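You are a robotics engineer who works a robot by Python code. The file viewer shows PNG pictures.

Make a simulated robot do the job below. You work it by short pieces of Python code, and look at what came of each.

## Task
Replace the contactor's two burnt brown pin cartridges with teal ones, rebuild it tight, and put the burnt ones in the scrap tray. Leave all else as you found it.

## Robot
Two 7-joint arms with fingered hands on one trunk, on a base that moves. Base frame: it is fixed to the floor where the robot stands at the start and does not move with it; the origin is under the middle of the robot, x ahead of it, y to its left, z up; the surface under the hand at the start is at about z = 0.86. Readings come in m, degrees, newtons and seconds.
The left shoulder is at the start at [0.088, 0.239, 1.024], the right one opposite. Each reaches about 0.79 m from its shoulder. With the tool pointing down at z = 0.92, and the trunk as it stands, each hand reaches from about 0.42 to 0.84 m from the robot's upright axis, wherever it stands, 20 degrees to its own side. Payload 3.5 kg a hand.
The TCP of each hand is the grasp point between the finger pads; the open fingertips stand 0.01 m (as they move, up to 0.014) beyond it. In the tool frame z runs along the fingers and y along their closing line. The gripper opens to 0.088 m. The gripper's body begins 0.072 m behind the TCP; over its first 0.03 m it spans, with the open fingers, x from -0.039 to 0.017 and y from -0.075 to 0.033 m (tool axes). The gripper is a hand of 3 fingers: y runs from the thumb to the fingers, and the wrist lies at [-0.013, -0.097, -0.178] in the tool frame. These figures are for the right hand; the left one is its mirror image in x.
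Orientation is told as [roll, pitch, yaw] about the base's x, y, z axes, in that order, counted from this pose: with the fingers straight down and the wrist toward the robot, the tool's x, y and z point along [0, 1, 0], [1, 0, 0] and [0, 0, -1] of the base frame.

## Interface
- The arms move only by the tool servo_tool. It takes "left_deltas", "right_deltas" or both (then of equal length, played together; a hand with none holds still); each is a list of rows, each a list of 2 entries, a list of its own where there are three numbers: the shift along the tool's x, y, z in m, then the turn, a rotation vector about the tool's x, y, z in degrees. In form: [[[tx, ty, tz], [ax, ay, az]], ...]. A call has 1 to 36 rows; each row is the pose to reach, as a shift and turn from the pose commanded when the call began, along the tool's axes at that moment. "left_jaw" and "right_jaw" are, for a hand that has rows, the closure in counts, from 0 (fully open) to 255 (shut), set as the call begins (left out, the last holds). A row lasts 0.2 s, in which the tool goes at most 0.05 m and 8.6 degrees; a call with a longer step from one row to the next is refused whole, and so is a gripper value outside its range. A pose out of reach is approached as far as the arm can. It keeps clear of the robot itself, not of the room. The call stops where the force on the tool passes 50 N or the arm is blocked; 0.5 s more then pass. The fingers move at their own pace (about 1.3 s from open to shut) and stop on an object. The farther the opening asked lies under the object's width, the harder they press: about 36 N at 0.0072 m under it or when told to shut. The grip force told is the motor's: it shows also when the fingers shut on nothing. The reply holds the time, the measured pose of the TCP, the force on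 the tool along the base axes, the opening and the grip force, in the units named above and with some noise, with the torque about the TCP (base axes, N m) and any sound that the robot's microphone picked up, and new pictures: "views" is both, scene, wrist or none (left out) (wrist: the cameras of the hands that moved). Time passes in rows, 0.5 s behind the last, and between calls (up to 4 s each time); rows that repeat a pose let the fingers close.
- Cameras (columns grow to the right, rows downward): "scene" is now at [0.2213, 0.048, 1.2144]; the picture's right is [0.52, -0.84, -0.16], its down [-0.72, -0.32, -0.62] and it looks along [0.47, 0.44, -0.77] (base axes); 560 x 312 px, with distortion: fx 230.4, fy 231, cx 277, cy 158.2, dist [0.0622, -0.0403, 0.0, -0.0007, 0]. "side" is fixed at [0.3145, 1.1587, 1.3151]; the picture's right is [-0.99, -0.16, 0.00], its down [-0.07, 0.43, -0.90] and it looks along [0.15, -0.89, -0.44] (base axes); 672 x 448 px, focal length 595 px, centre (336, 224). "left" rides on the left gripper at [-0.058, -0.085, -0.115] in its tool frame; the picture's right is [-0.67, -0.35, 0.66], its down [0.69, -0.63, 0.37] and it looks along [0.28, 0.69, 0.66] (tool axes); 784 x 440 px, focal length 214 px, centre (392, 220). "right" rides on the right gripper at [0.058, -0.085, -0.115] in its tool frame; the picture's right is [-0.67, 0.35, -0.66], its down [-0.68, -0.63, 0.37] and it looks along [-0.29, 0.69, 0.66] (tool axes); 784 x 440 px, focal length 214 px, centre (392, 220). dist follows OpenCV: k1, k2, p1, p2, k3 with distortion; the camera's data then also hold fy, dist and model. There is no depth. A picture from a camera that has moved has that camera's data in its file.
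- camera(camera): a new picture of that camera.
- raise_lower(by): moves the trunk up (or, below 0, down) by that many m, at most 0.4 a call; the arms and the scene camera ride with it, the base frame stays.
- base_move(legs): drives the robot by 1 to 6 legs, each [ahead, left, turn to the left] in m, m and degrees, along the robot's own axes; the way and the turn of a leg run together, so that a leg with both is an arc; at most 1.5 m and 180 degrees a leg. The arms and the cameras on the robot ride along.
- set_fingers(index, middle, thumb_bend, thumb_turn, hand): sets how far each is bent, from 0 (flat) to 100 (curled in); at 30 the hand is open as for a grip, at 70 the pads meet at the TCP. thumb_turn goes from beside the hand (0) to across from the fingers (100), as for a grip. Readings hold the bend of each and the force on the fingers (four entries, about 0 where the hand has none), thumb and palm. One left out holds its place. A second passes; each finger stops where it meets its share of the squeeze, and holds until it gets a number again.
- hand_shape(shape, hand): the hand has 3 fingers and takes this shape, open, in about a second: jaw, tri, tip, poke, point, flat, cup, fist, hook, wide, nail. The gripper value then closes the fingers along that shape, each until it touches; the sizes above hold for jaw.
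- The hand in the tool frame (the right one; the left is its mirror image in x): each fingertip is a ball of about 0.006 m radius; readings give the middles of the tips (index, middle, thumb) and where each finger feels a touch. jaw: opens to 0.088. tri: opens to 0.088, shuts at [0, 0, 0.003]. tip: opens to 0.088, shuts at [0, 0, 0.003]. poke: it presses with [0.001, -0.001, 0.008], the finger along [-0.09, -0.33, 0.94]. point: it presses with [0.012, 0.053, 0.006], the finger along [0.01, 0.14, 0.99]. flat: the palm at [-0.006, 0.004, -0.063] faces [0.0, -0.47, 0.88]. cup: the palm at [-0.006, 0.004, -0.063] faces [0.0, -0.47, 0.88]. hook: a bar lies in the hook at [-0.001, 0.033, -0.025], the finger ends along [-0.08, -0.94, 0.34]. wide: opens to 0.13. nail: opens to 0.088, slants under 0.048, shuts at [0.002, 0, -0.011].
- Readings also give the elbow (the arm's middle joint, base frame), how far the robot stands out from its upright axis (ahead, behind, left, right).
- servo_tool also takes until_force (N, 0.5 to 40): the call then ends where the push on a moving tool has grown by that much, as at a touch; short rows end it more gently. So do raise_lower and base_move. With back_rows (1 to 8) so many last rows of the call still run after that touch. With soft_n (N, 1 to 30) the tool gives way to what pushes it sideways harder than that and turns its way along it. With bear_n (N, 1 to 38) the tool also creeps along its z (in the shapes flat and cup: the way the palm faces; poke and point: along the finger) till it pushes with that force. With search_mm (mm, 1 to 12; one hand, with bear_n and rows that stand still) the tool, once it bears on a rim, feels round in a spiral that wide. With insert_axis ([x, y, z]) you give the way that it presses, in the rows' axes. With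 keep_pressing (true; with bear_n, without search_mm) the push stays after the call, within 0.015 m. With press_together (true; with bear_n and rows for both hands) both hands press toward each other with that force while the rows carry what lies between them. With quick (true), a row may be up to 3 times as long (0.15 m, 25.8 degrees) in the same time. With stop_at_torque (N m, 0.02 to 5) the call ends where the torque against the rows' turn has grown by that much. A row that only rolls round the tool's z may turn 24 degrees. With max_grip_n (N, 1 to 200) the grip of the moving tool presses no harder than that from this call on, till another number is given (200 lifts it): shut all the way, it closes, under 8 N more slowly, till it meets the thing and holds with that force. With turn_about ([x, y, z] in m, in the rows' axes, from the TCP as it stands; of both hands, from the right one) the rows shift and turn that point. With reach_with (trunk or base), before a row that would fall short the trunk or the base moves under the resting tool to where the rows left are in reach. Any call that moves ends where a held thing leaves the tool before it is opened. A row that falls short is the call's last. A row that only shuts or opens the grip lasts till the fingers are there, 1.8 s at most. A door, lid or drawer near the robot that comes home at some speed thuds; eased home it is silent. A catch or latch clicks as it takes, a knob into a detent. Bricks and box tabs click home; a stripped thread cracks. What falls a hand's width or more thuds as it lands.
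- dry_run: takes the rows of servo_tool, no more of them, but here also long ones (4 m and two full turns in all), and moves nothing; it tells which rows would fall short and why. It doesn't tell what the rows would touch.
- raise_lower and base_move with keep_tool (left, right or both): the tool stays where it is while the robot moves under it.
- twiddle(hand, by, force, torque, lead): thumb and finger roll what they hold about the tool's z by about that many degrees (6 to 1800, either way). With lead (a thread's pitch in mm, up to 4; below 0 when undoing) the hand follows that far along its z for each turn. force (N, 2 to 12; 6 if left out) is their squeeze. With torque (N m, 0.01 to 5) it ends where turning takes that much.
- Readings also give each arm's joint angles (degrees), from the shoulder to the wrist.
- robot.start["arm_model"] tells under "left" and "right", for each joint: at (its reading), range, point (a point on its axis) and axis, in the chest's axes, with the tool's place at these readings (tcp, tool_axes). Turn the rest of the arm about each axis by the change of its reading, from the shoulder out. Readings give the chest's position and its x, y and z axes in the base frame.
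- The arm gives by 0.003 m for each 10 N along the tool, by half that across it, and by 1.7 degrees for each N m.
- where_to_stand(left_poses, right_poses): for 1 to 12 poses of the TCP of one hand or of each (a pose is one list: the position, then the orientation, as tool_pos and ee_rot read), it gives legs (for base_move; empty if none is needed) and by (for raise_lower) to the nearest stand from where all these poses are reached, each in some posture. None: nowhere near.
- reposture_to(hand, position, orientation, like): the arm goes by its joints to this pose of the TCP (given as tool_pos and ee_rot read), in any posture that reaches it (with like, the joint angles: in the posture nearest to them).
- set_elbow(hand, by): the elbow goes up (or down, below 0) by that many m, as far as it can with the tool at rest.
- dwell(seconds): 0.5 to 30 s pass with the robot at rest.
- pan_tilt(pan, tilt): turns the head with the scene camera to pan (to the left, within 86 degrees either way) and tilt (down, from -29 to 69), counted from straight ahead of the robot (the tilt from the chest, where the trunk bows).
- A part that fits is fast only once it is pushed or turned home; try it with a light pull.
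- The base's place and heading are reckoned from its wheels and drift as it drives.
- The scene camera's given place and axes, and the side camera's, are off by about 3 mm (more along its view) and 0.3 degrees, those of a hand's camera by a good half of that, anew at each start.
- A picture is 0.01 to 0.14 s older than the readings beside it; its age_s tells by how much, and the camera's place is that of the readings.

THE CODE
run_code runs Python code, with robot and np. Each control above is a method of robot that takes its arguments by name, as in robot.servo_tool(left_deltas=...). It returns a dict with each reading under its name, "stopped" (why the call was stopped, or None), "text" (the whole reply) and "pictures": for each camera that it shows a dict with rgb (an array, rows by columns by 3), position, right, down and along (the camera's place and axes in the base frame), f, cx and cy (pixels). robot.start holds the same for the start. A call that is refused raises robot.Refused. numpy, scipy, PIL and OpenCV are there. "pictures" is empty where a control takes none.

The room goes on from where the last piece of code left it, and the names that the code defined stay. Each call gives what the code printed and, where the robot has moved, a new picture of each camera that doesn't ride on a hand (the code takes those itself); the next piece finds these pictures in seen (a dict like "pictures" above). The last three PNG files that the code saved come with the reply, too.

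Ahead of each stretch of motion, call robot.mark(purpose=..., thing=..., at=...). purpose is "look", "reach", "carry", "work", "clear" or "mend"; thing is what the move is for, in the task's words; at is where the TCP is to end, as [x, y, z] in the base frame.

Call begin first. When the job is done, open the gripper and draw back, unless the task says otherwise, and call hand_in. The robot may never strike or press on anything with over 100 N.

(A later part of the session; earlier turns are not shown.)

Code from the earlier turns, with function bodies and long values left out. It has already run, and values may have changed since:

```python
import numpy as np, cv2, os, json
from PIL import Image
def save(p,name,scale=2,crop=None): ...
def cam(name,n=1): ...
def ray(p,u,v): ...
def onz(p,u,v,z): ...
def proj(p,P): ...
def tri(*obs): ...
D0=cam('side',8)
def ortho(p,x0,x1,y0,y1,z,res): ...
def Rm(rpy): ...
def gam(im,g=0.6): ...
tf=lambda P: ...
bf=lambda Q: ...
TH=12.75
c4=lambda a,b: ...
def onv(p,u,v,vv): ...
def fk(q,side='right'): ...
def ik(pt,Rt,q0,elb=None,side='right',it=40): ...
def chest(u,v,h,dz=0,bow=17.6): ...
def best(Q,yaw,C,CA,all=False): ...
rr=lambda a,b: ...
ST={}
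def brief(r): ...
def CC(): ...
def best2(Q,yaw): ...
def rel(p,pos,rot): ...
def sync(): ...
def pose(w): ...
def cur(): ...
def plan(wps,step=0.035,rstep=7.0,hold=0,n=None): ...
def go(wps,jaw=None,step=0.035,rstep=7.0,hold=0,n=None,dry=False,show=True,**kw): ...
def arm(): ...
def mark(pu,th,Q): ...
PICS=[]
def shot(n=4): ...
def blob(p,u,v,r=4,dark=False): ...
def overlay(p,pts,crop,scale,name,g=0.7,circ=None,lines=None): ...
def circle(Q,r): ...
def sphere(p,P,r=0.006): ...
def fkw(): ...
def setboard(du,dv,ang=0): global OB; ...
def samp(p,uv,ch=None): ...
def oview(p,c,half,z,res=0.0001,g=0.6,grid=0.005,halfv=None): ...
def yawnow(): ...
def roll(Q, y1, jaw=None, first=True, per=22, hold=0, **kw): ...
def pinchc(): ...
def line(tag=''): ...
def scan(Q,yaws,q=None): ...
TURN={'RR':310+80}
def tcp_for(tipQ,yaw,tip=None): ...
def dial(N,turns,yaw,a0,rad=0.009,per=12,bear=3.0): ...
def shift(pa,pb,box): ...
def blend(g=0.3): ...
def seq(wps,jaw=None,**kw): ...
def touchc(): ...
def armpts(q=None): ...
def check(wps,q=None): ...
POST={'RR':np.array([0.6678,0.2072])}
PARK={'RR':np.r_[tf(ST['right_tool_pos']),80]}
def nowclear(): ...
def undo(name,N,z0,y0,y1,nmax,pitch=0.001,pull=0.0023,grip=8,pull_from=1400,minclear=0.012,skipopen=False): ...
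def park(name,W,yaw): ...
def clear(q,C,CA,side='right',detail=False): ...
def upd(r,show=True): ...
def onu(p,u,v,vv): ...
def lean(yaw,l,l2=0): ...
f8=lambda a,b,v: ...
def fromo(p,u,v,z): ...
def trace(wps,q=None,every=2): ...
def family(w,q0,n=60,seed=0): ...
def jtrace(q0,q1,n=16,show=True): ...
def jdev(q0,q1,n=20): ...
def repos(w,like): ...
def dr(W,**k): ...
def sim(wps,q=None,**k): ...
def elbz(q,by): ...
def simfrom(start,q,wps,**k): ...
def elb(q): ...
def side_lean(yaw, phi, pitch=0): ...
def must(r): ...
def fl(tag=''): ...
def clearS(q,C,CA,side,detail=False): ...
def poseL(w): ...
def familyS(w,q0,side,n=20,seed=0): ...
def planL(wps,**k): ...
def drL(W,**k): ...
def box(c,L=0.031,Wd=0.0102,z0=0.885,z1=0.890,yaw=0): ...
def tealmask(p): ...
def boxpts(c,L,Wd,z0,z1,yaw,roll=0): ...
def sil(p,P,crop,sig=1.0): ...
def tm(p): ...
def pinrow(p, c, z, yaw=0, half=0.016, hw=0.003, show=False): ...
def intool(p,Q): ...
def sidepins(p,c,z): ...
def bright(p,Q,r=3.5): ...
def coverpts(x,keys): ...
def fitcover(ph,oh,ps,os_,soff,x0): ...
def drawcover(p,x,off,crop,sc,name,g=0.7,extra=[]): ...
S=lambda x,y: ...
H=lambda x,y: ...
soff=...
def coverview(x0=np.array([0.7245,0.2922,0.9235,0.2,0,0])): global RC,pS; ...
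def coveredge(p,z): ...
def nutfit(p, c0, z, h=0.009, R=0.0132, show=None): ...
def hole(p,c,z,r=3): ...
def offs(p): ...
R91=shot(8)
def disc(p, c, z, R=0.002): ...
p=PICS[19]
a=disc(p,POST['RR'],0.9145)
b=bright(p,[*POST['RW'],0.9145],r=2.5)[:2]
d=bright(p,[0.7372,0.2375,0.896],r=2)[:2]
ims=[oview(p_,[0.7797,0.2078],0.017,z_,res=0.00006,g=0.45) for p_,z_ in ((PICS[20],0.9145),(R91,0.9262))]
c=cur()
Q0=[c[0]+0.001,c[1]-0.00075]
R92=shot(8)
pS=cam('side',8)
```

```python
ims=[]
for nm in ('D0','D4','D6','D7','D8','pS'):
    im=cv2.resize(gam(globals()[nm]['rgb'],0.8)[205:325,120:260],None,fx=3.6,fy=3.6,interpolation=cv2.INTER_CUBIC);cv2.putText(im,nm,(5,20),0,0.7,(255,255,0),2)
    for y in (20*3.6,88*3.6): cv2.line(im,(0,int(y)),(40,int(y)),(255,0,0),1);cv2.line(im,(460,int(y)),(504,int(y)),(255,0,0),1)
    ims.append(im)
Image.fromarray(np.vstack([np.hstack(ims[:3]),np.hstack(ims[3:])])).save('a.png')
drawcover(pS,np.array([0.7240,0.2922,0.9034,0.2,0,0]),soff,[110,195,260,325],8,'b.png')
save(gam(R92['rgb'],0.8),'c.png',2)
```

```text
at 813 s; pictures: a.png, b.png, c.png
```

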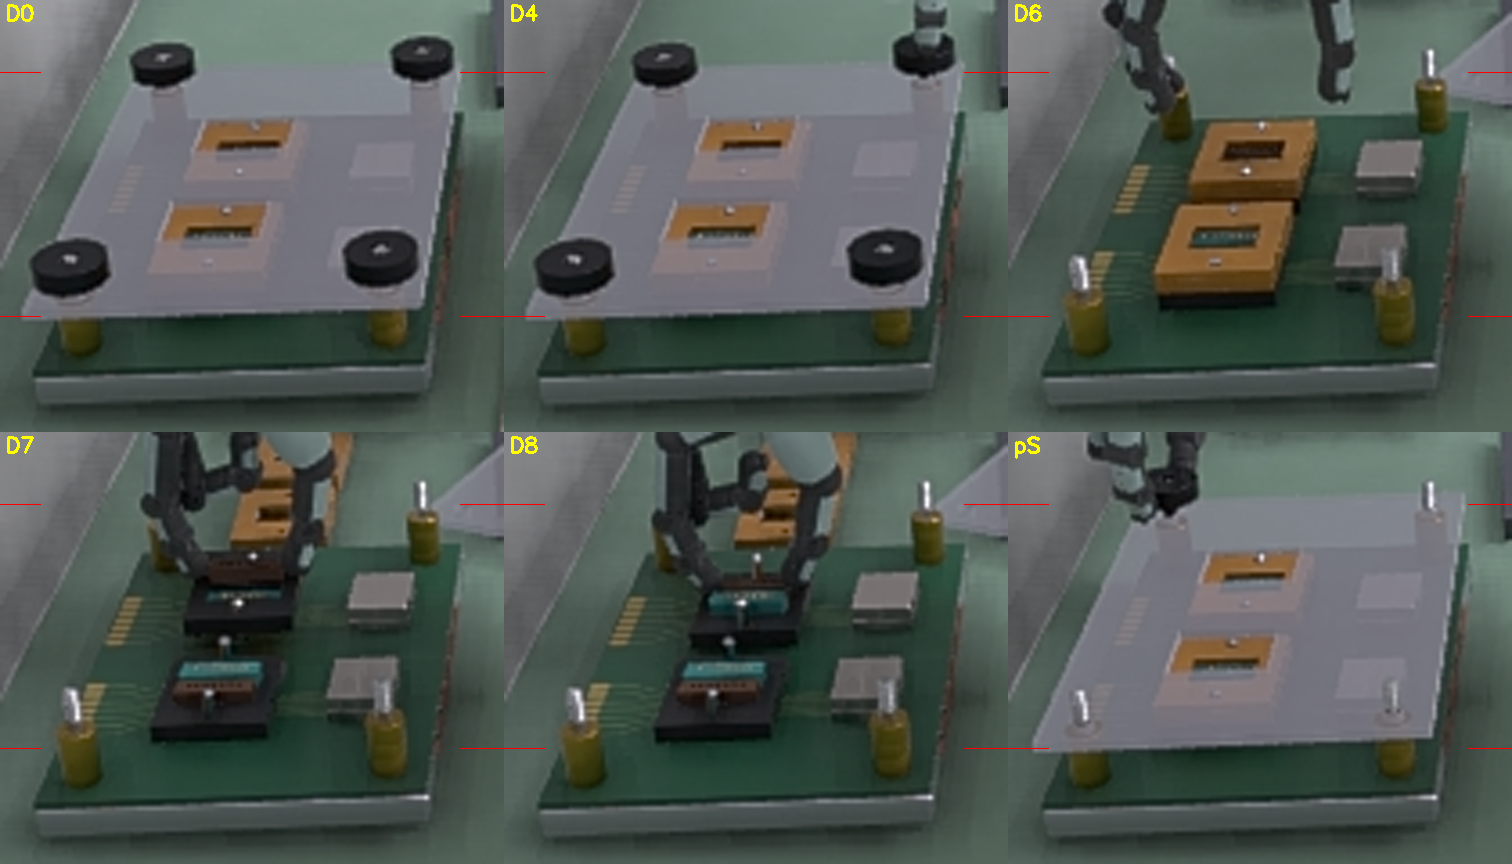

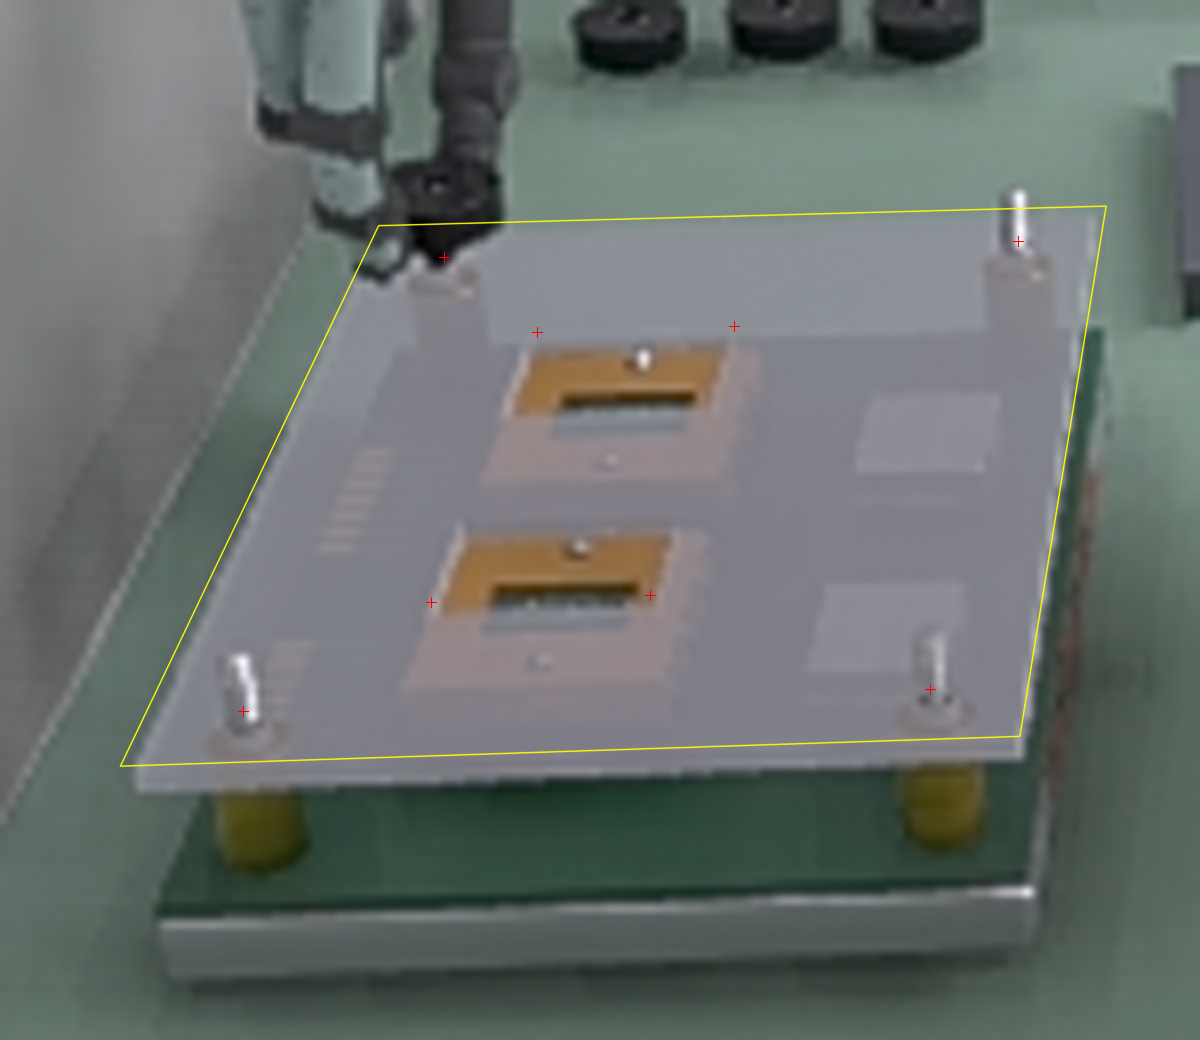

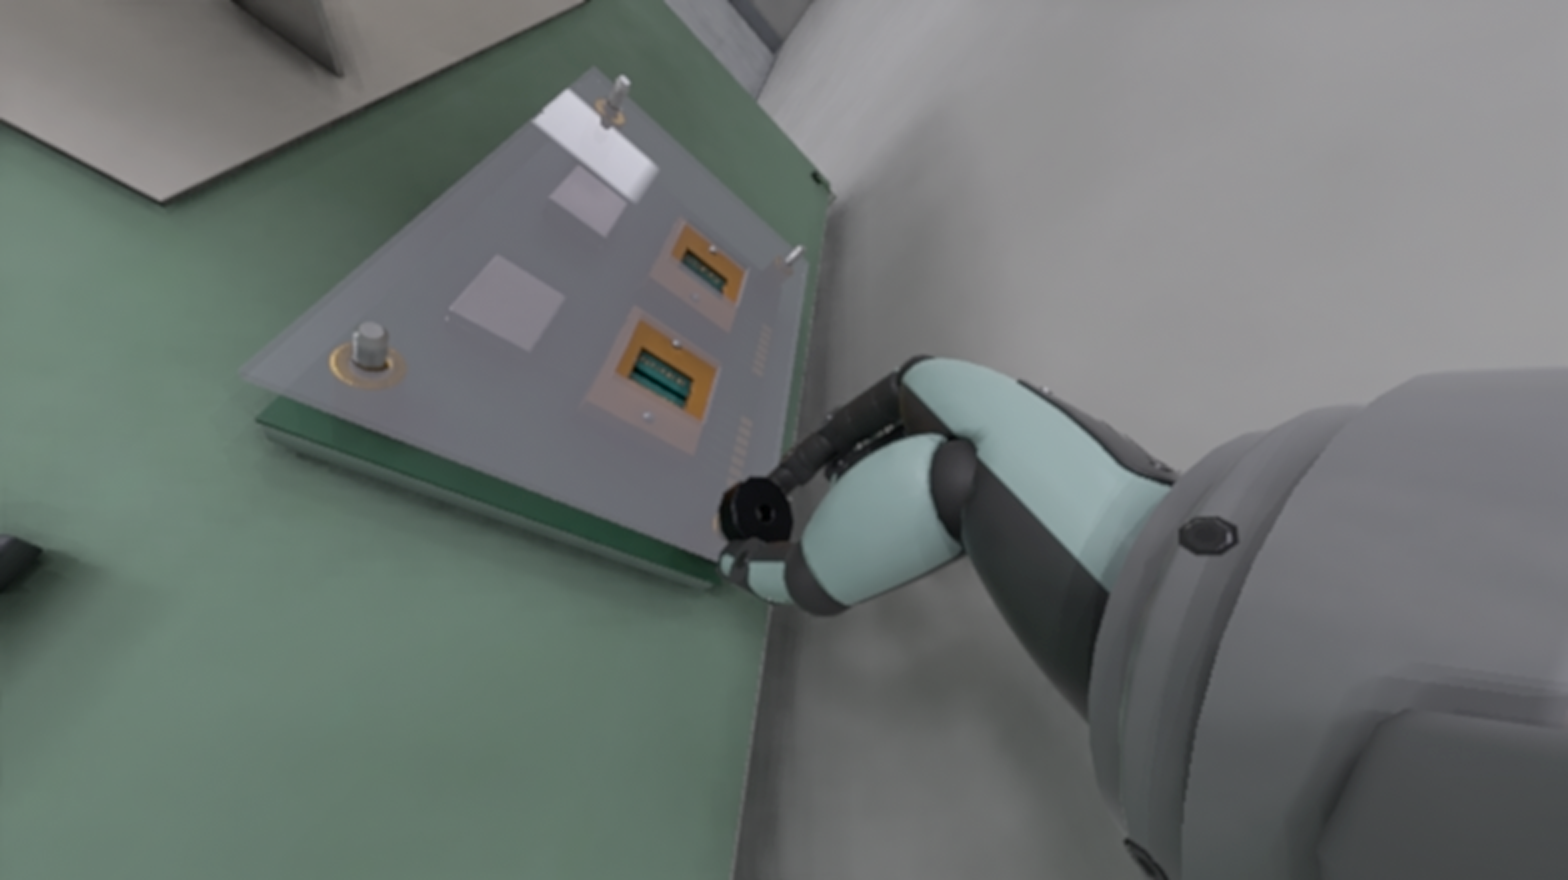

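```python
ON={k:0 for k in POST};NC={}
def centre():
    m=touchc()
    if m is None: return None
    return tf(np.array(ST['right_tool_pos'])+Rm(ST['right_ee_rot'])@np.r_[m[:2],0])[:2]
def stroke(name,z,y1,y0,grip=8,tq=0.10,per=22,first=True,dz=None,pull=0):
    N=NC[name];n=int(np.ceil((y1-y0)/per));dz=0.001*(y1-y0)/360 if dz is None else dz;c=cur()
    rows=([None] if first else [])+[[*(c[:2]+(N-c[:2])*k/n),z-dz*k/n,y1+(y0-y1)*k/n] for k in range(1,n+1)]
    kw={'stop_at_torque':tq} if tq else {}
    r=seq(rows,jaw=255,max_grip_n=grip,**kw)
    ON[name]+=y1-(ST['right_ee_rot'][2]-TH);cc=centre();f=tf(ST['right_ft_force'])
    print(name,round(ON[name]),'t',ST['t'],tf(ST['right_tool_pos']),round(ST['right_ee_rot'][2]-TH),'F',f.round(1),'w',ST['right_gripper_width'],'g',ST['right_grip_force'],'tz',ST['right_wrist_torque'][2],'c',None if cc is None else cc.round(4),'tz_',None if cc is None else touchc()[2].round(4),round(nowclear(),3))
    if cc is not None and not r['stopped']: NC[name]=N+0.3*(cc-N)
    return r
def back(name,z,y1):
    r=roll([*NC[name],z],y1,jaw=150,per=22);blend()
    assert not r['stopped'] and nowclear()>0.012 and np.linalg.norm(ST['right_ft_force'])<3.5,(nowclear(),ST['right_ft_force'])
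NC['RW']=cur()[:2]+[-0.0003,0.0012];print(NC,centre())
for y in (40,0,-44): print(y,sim([[*NC['RW'],0.916,y]])[1:3],dr([[*NC['RW'],0.916,y]]))
mark('work','screw on the far right thumb nut',[*NC['RW'],0.915])
must(stroke('RW',0.9154,72,-44,grip=9,tq=0.12,first=False,dz=0.0008))
R93=shot(4);save(gam(R93['rgb'],0.7),'c.png',7,crop=[320,205,460,335]);arm()
```

```text
{'RW': array([0.782 , 0.2059])} [0.7818 0.2059]
40 (np.float64(0.025208706177595876), np.float64(1.0861337761430908e-07)) (6, 'every row is in reach')
0 (np.float64(0.025179821020015394), np.float64(1.0150582183271625e-07)) (13, 'every row is in reach')
-44 (np.float64(0.02517129056720493), np.float64(9.661122002236773e-08)) (21, 'every row is in reach')
RW 116 t 814.6 [0.7804 0.206  0.9169] -44 F [-4.5 -0.9 -0.5] w 0.0204 g 8.8 tz 0.02 c [0.7794 0.2067] tz_ 0.0026 0.036
    q [109.9, 75.4, -92.3, 69.7, 112.4, -119.9, 147.0] elbow [0.548 0.016 1.104] clear palm 0.036 trunk -0.113
at 815 s; pictures: scene, side, c.png
```

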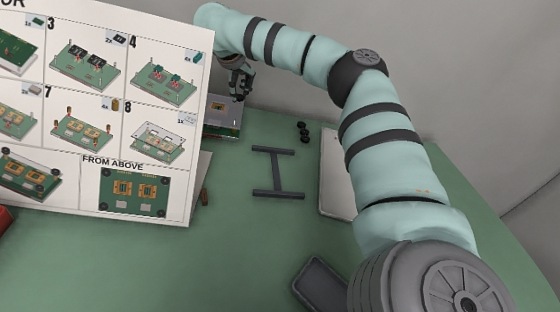

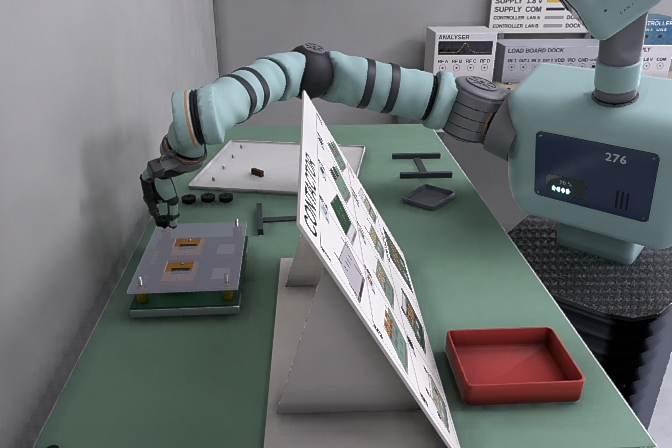

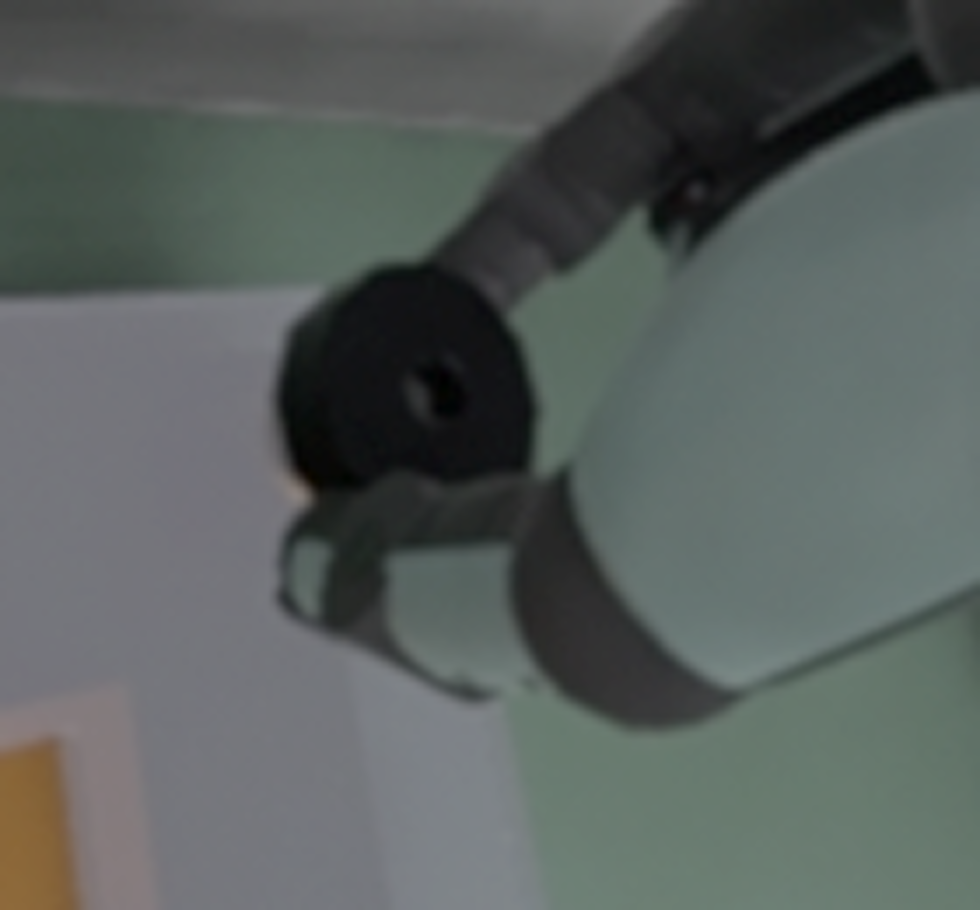

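```python
NC['RW']=np.array([0.7800,0.2067])
c=cur()
for i in range(2):
    if i==0: must(seq([None,[*NC['RW'],c[2],c[3]]],jaw=150))
    back('RW',0.9155,74);print('   open',tf(ST['right_tool_pos']),tf(ST['right_ft_force']).round(1))
    must(stroke('RW',0.9155,74,-44,grip=8,tq=0.12,dz=0.0006))
c=cur()
must(seq([[c[0],c[1],c[2]+0.002,c[3]]]*3,jaw=255,max_grip_n=8));fl('pull')
R93=shot(4);save(gam(R93['rgb'],0.7),'c.png',7,crop=[320,205,460,335]);arm()
pS=cam('side',6);save(gam(pS['rgb'],0.7),'b.png',18,crop=[140,195,195,245])
```

```text
open [0.7814 0.2069 0.9151] [0.3 0.8 1.3]
RW 234 t 821.2 [0.78   0.2073 0.9172] -44 F [2.1 1.1 0.3] w 0.0218 g 3.5 tz 0.02 c [0.7804 0.2069] tz_ 0.0034 0.038
   open [0.7801 0.207  0.9168] [-0.8 -0.6  1.4]
RW 352 t 826.2 [0.7802 0.2075 0.9152] -44 F [0.1 1.  1. ] w 0.024 g 8.4 tz -0.01 c [0.7809 0.208 ] tz_ 0.0023 0.038
pull 826.9 [0.7801 0.2073 0.9163] cmd [  0.7801   0.2067   0.9169 -44.    ] F [ 0.16  1.85 -1.66] w 0.0241 g 8.0 ff [5.8, 0.0, 0.0, 0.1, 6.5, 0.0] [[-0.0005, 0.0134, 0.0024], None, [0.0025, -0.0132, 0.0015]]
    q [110.1, 75.2, -92.8, 69.7, 113.0, -120.1, 147.4] elbow [0.548 0.02  1.109] clear palm 0.038 trunk -0.115
at 827 s; pictures: scene, side, c.png, b.png
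```

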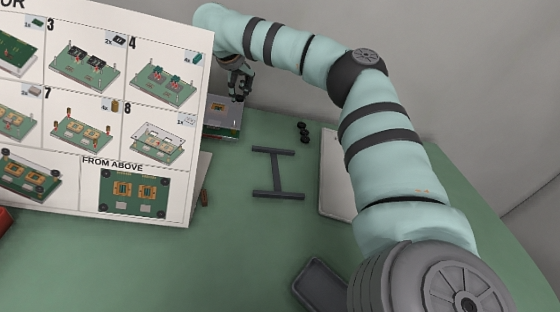

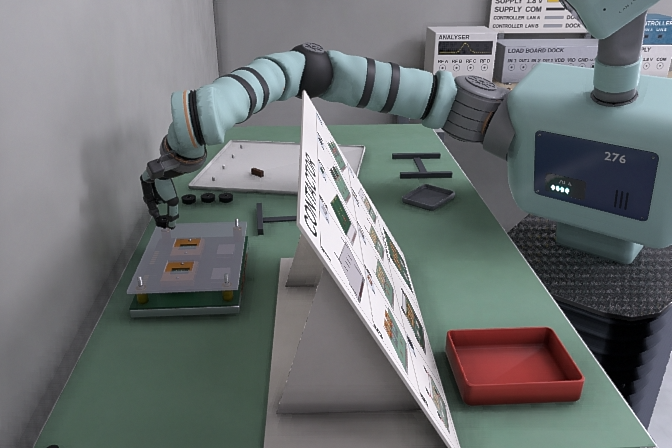

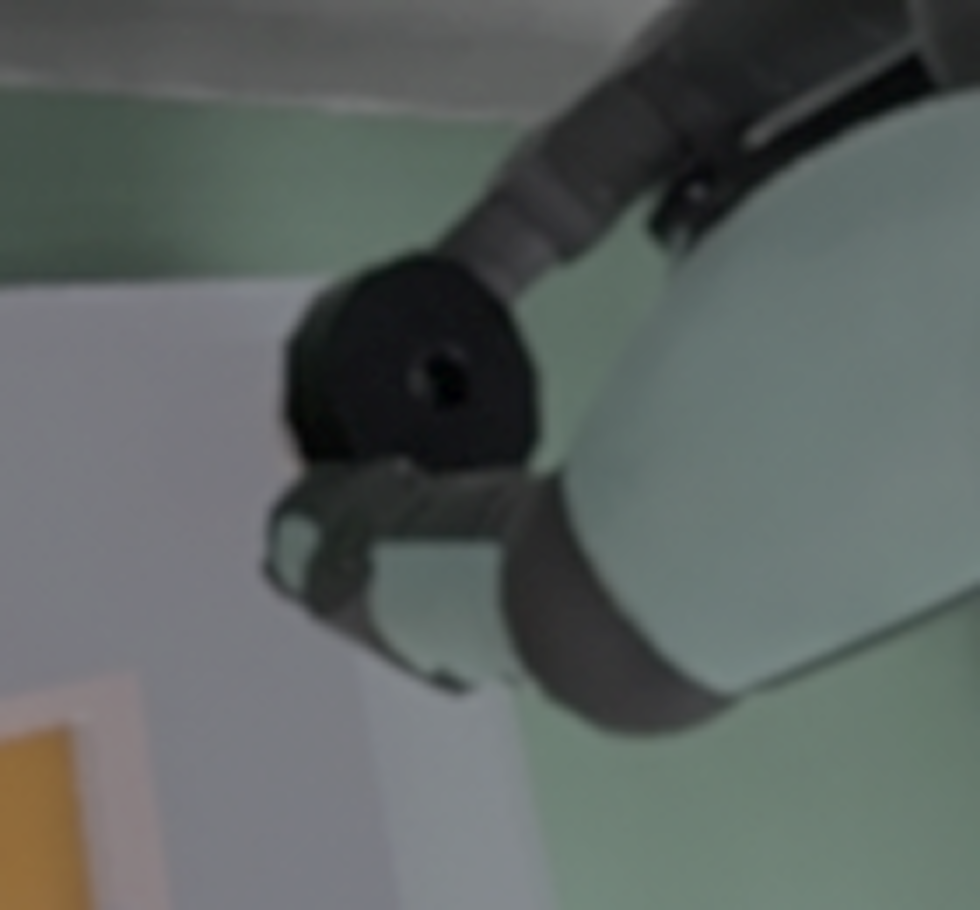

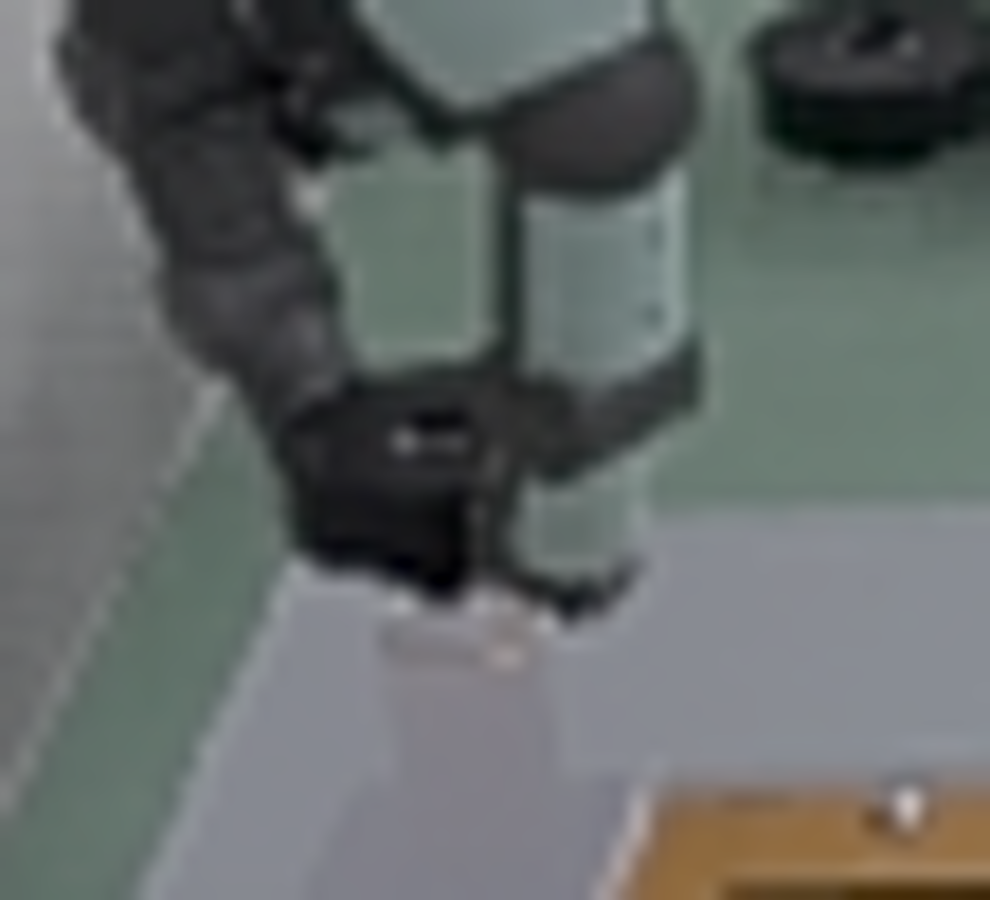

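```python
def rundown(name,z,y1,y0,n,grip=9,tq=0.09,per=22):
    for i in range(n):
        back(name,z,y1)
        r=stroke(name,z,y1,y0,grip=grip,tq=tq,per=per)
        print('      trunk',ST['trunk travel left (down, up)'][0],ST['chest position'],ST['robot x, y, heading'])
        if r['stopped']: return 'stopped'
        if ST['right_gripper_width']<0.016 or ST['trunk travel left (down, up)'][0]<-0.123: return 'trouble'
    return 'on'
print(rundown('RW',0.915,74,-44,7))
R93=shot(4);save(gam(R93['rgb'],0.7),'c.png',7,crop=[320,205,460,335]);arm()
pS=cam('side',6);save(gam(pS['rgb'],0.7),'b.png',18,crop=[140,195,195,245])
```

```text
RW 470 t 832.0 [0.781  0.2071 0.9143] -44 F [ 1.4 -0.1 -0.4] w 0.0217 g 8.7 tz 0.0 c [0.7812 0.2071] tz_ 0.003 0.037
      trunk -0.115 [0.0126, 0.1322, 1.0288] [-0.0171, 0.0761, 59.9]
RW 588 t 837.5 [0.7802 0.2081 0.9156] -44 F [ 1.   0.2 -0.7] w 0.0219 g 8.9 tz 0.04 c [0.7799 0.208 ] tz_ 0.0024 0.037
      trunk -0.115 [0.0123, 0.1331, 1.0246] [-0.0171, 0.0761, 59.9]
RW 706 t 842.9 [0.7812 0.2073 0.9148] -44 F [ 0.2 -1.3 -0.4] w 0.0207 g 6.4 tz 0.05 c [0.7797 0.2071] tz_ 0.002 0.036
      trunk -0.115 [0.0114, 0.1338, 1.0281] [-0.0171, 0.0761, 59.9]
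RW 824 t 848.3 [0.7807 0.2073 0.9154] -44 F [ 1.4 -1.2  0.9] w 0.0216 g 8.7 tz 0.05 c [0.7805 0.2081] tz_ 0.0026 0.038
      trunk -0.115 [0.0117, 0.1324, 1.0256] [-0.0171, 0.0761, 59.9]
RW 942 t 853.8 [0.7804 0.2059 0.9145] -44 F [ 1.7 -0.8  0.3] w 0.0222 g 8.5 tz 0.06 c [0.7796 0.2062] tz_ 0.0016 0.037
      trunk -0.115 [0.0122, 0.1324, 1.0275] [-0.0171, 0.0761, 59.9]
RW 1060 t 859.4 [0.7801 0.2073 0.9137] -44 F [ 2.7 -1.2  0.8] w 0.0208 g 8.7 tz 0.03 c [0.7798 0.2071] tz_ 0.0024 0.036
      trunk -0.115 [0.0137, 0.1321, 1.0281] [-0.0171, 0.0761, 59.9]
RW 1178 t 864.9 [0.7797 0.2074 0.9144] -44 F [ 2.  -0.1  0.6] w 0.0223 g 9.1 tz 0.02 c [0.7792 0.2083] tz_ 0.0028 0.037
      trunk -0.115 [0.0124, 0.1328, 1.0275] [-0.0171, 0.0761, 59.9]
on
    q [111.3, 75.1, -95.4, 69.6, 113.0, -118.2, 146.9] elbow [0.543 0.021 1.112] clear palm 0.037 trunk -0.115
at 865 s; pictures: scene, side, c.png, b.png
```

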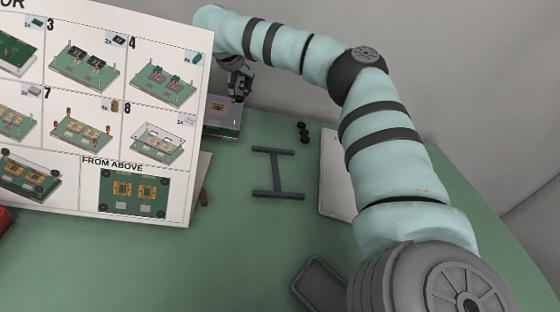

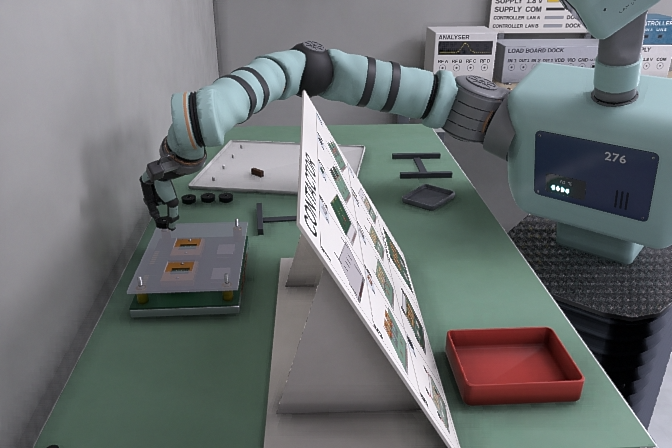

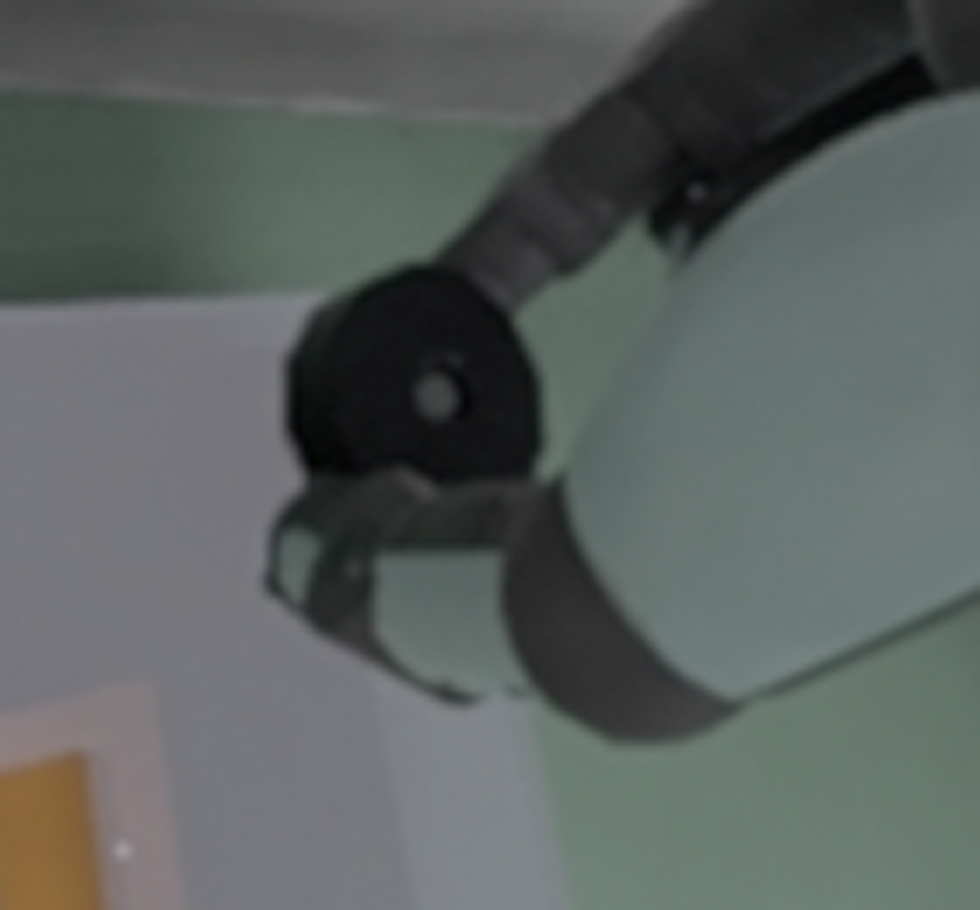

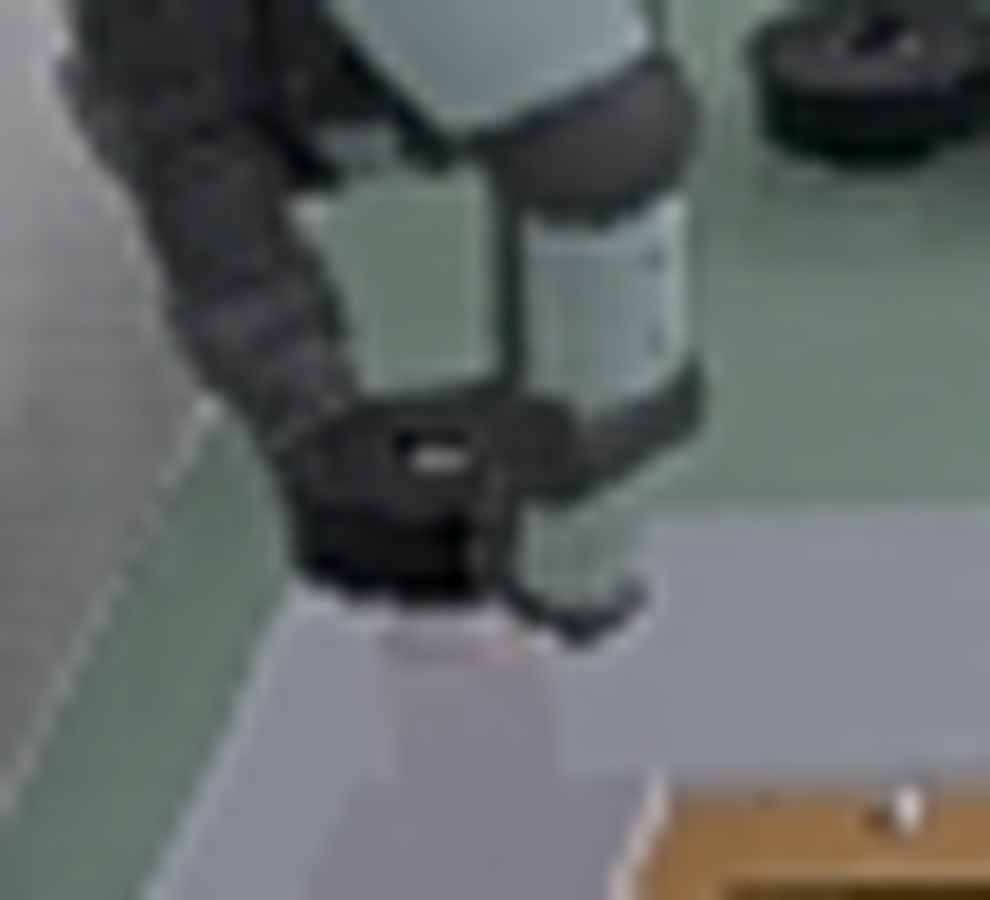

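```python
import inspect
print(ON, NC, POST, PARK)
print(cur())
```

```text
{'RR': 0, 'RW': 1178.5, 'LR': 0, 'LW': 0} {'RW': array([0.7798, 0.2075])} {'RR': array([0.6678, 0.2072]), 'RW': array([0.7797, 0.2078]), 'LR': array([0.6673, 0.3772]), 'LW': array([0.7792, 0.3778])} {'RR': array([ 0.6671,  0.0108,  0.8708, 80.    ]), 'RW': array([ 0.7038,  0.0129,  0.8709, 80.    ]), 'LR': array([ 0.7394,  0.0106,  0.8703, 68.    ]), 'LW': array([ 0.7766,  0.0152,  0.8712, 58.    ]), 'GR': array([0.7429, 0.072 , 0.87  , 0.    ]), 'GL': array([0.7411, 0.1412, 0.8705, 0.    ]), 'B2': array([  0.6594,  -0.1107,   0.8717, -45.05  ])}
[  0.78     0.2071   0.9147 -44.    ]
at 865 s; pictures: none, as the robot has not moved
```

```python
mark('work','nut on the far right post',[0.7798,0.2075,0.9145])
print(rundown('RW',0.9148,74,-44,2))
p=shot(2); save(p,'a.png',6,[330,200,460,320])
```

```text
RW 1297 t 870.6 [0.7805 0.2066 0.9149] -44 F [ 3.1  0.3 -0.6] w 0.0185 g 9.2 tz 0.04 c [0.7807 0.2066] tz_ 0.0023 0.037
      trunk -0.115 [0.0125, 0.1351, 1.0237] [-0.0171, 0.0761, 59.9]
RW 1415 t 875.8 [0.7802 0.2069 0.9138] -44 F [ 1.4  1.5 -0.4] w 0.0219 g 8.7 tz 0.04 c [0.7801 0.2068] tz_ 0.0022 0.037
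      trunk -0.115 [0.0126, 0.1349, 1.0253] [-0.0171, 0.0761, 59.9]
on
at 876 s; pictures: scene, side, a.png
```

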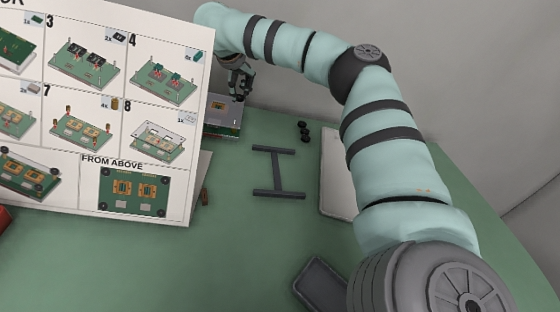

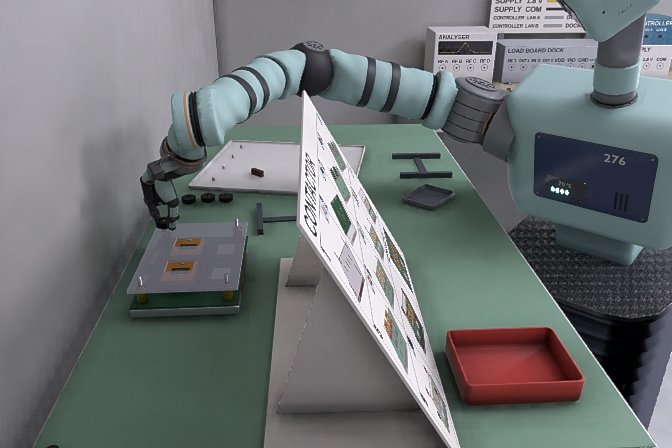

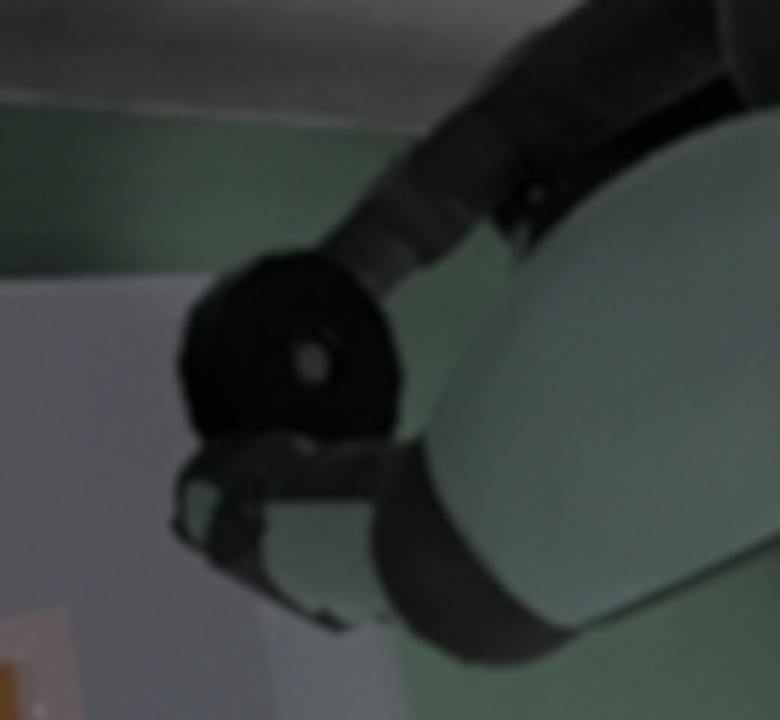

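```python
print(rundown('RW',0.9145,74,-44,2))
p=shot(2); save(p,'a.png',6,[330,200,460,320])
save(PICS[15],'b.png',6,[330,200,460,320])
```

```text
RW 1533 t 881.2 [0.7806 0.2072 0.9139] -44 F [ 0.2 -2.1  0.9] w 0.0222 g 9.1 tz 0.04 c [0.7802 0.2076] tz_ 0.002 0.037
      trunk -0.115 [0.0129, 0.1342, 1.0248] [-0.0171, 0.0761, 59.9]
STOPPED stopped in row 7 (right hand): the torque grew by the amount asked; the commanded pose is now the measured one
RW 1642 t 886.9 [0.7819 0.2065 0.9139] -34 F [-1.2 -1.2 -0.3] w 0.0179 g 8.7 tz 0.01 c [0.7808 0.207 ] tz_ 0.0025 0.036
      trunk -0.112 [0.0123, 0.1333, 1.0235] [-0.0172, 0.076, 59.9]
stopped
at 887 s; pictures: scene, side, a.png, b.png
```

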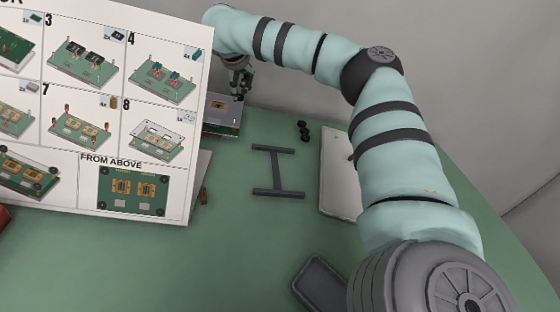

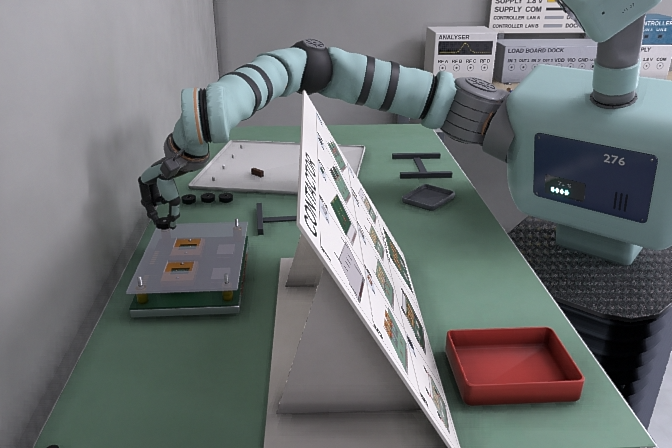

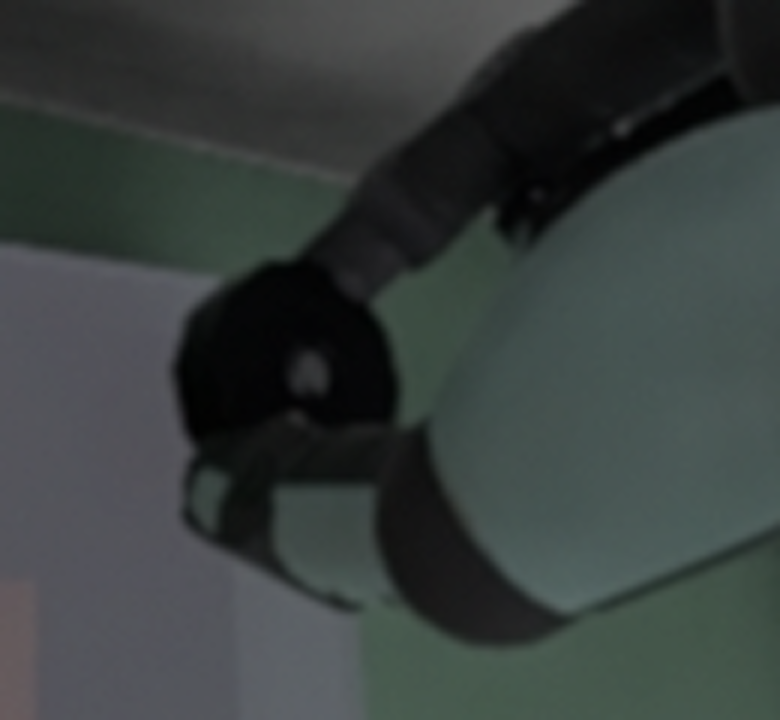

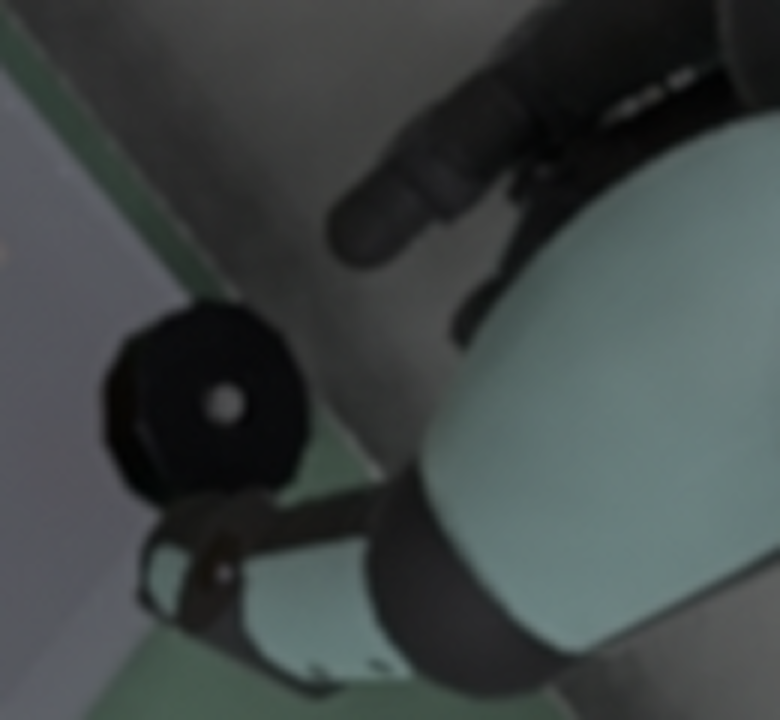

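```python
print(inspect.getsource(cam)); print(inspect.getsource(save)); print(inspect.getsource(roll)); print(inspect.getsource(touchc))
pS=cam('side',4)
print(type(D0), D0.keys() if isinstance(D0,dict) else None)
print({k:v for k,v in ST.items() if k.startswith('right')})
```

```text
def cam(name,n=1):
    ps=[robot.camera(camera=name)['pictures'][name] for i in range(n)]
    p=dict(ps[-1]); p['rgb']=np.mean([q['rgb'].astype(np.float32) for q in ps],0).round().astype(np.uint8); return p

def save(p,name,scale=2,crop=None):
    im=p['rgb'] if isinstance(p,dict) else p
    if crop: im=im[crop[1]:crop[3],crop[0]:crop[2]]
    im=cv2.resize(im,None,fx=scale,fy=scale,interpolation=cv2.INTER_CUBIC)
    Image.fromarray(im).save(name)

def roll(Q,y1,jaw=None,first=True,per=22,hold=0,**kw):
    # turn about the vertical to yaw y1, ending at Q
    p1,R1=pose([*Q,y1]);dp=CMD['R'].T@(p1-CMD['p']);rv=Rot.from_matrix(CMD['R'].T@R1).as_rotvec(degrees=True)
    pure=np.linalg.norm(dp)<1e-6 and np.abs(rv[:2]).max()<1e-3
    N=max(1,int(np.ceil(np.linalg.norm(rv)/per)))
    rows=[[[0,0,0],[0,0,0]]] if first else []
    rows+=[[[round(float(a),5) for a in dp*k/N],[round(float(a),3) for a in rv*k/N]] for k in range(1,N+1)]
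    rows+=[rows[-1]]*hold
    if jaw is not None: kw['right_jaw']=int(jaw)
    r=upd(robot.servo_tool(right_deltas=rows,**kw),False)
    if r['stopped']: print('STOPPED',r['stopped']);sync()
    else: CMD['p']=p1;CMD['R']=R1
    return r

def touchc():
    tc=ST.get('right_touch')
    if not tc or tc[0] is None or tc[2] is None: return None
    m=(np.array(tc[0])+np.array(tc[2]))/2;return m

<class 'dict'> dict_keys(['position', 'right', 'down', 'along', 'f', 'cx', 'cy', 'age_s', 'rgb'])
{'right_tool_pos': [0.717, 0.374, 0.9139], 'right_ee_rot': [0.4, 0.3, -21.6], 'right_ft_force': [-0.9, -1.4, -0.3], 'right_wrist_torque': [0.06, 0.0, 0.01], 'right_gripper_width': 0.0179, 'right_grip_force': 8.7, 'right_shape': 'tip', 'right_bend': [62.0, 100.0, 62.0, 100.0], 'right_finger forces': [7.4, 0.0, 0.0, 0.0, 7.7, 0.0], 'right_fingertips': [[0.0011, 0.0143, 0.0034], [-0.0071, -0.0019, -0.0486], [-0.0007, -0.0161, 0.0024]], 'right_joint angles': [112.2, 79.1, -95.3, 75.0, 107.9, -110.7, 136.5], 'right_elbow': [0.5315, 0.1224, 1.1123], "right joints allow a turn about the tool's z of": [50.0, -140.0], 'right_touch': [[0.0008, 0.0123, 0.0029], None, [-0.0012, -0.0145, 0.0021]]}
at 887 s; pictures: none, as the robot has not moved
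```

```python
a=gam(pS['rgb'],0.7) if False else pS['rgb']
def pair(ps,crop,s,name,g=0.7):
    ims=[]
    for p in ps:
        im=p['rgb'][crop[1]:crop[3],crop[0]:crop[2]]
        im=(255*(im/255.)**g).astype(np.uint8)
        ims.append(cv2.resize(im,None,fx=s,fy=s,interpolation=cv2.INTER_CUBIC))
    Image.fromarray(np.hstack(ims)).save(name)
pair([D0,pS],[140,195,200,245],10,'a.png')
```

```text
at 887 s; pictures: a.png
```

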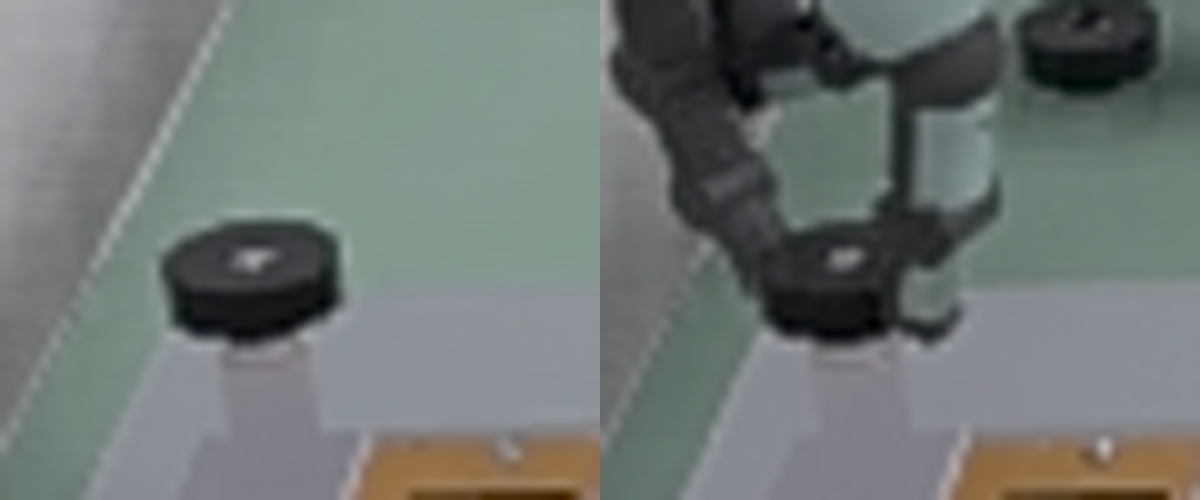

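```python
y=ST['right_ee_rot'][2]-TH
r=stroke('RW',0.9142,y,-48,grip=9,tq=0.12,per=3.5,first=False,dz=0)
print(r['text'][:600])
```

```text
RW 1655 t 888.0 [0.7828 0.2072 0.9141] -48 F [ 2.7 -1.6 -0.6] w 0.0182 g 9.0 tz 0.13 c [0.7817 0.2067] tz_ 0.0026 0.036
t: 888.0
left_tool_pos: [-0.2204, 0.5518, 1.1203]
left_ee_rot: [0.0, 0.1, 60.0]
left_ft_force: [-0.5, -1.0, 0.4]
left_wrist_torque: [0.04, 0.0, 0.03]
left_gripper_width: 0.0876
left_grip_force: 0.0
left_shape: jaw
left_bend: [30.0, 30.0, 30.0, 97.0]
left_finger forces: [0.1, 0.1, 0.0, 0.0, 0.1, 0.1]
left_fingertips: [[-0.0042, 0.0491, 0.0022], [0.0086, 0.0502, 0.0028], [-0.0005, -0.0494, 0.0016]]
left_joint angles: [-41.9, 89.6, 116.9, 117.5, 158.7, -130.5, 76.1]
left_elbow: [-0.4579, 0.3904, 1.0845]
right_tool_pos: [0.7178, 0.3749, 0.9141]
right_ee_rot: [-0.2, 0.2, -35.4]
right_ft_force: [3.0
at 888 s; pictures: scene, side
```

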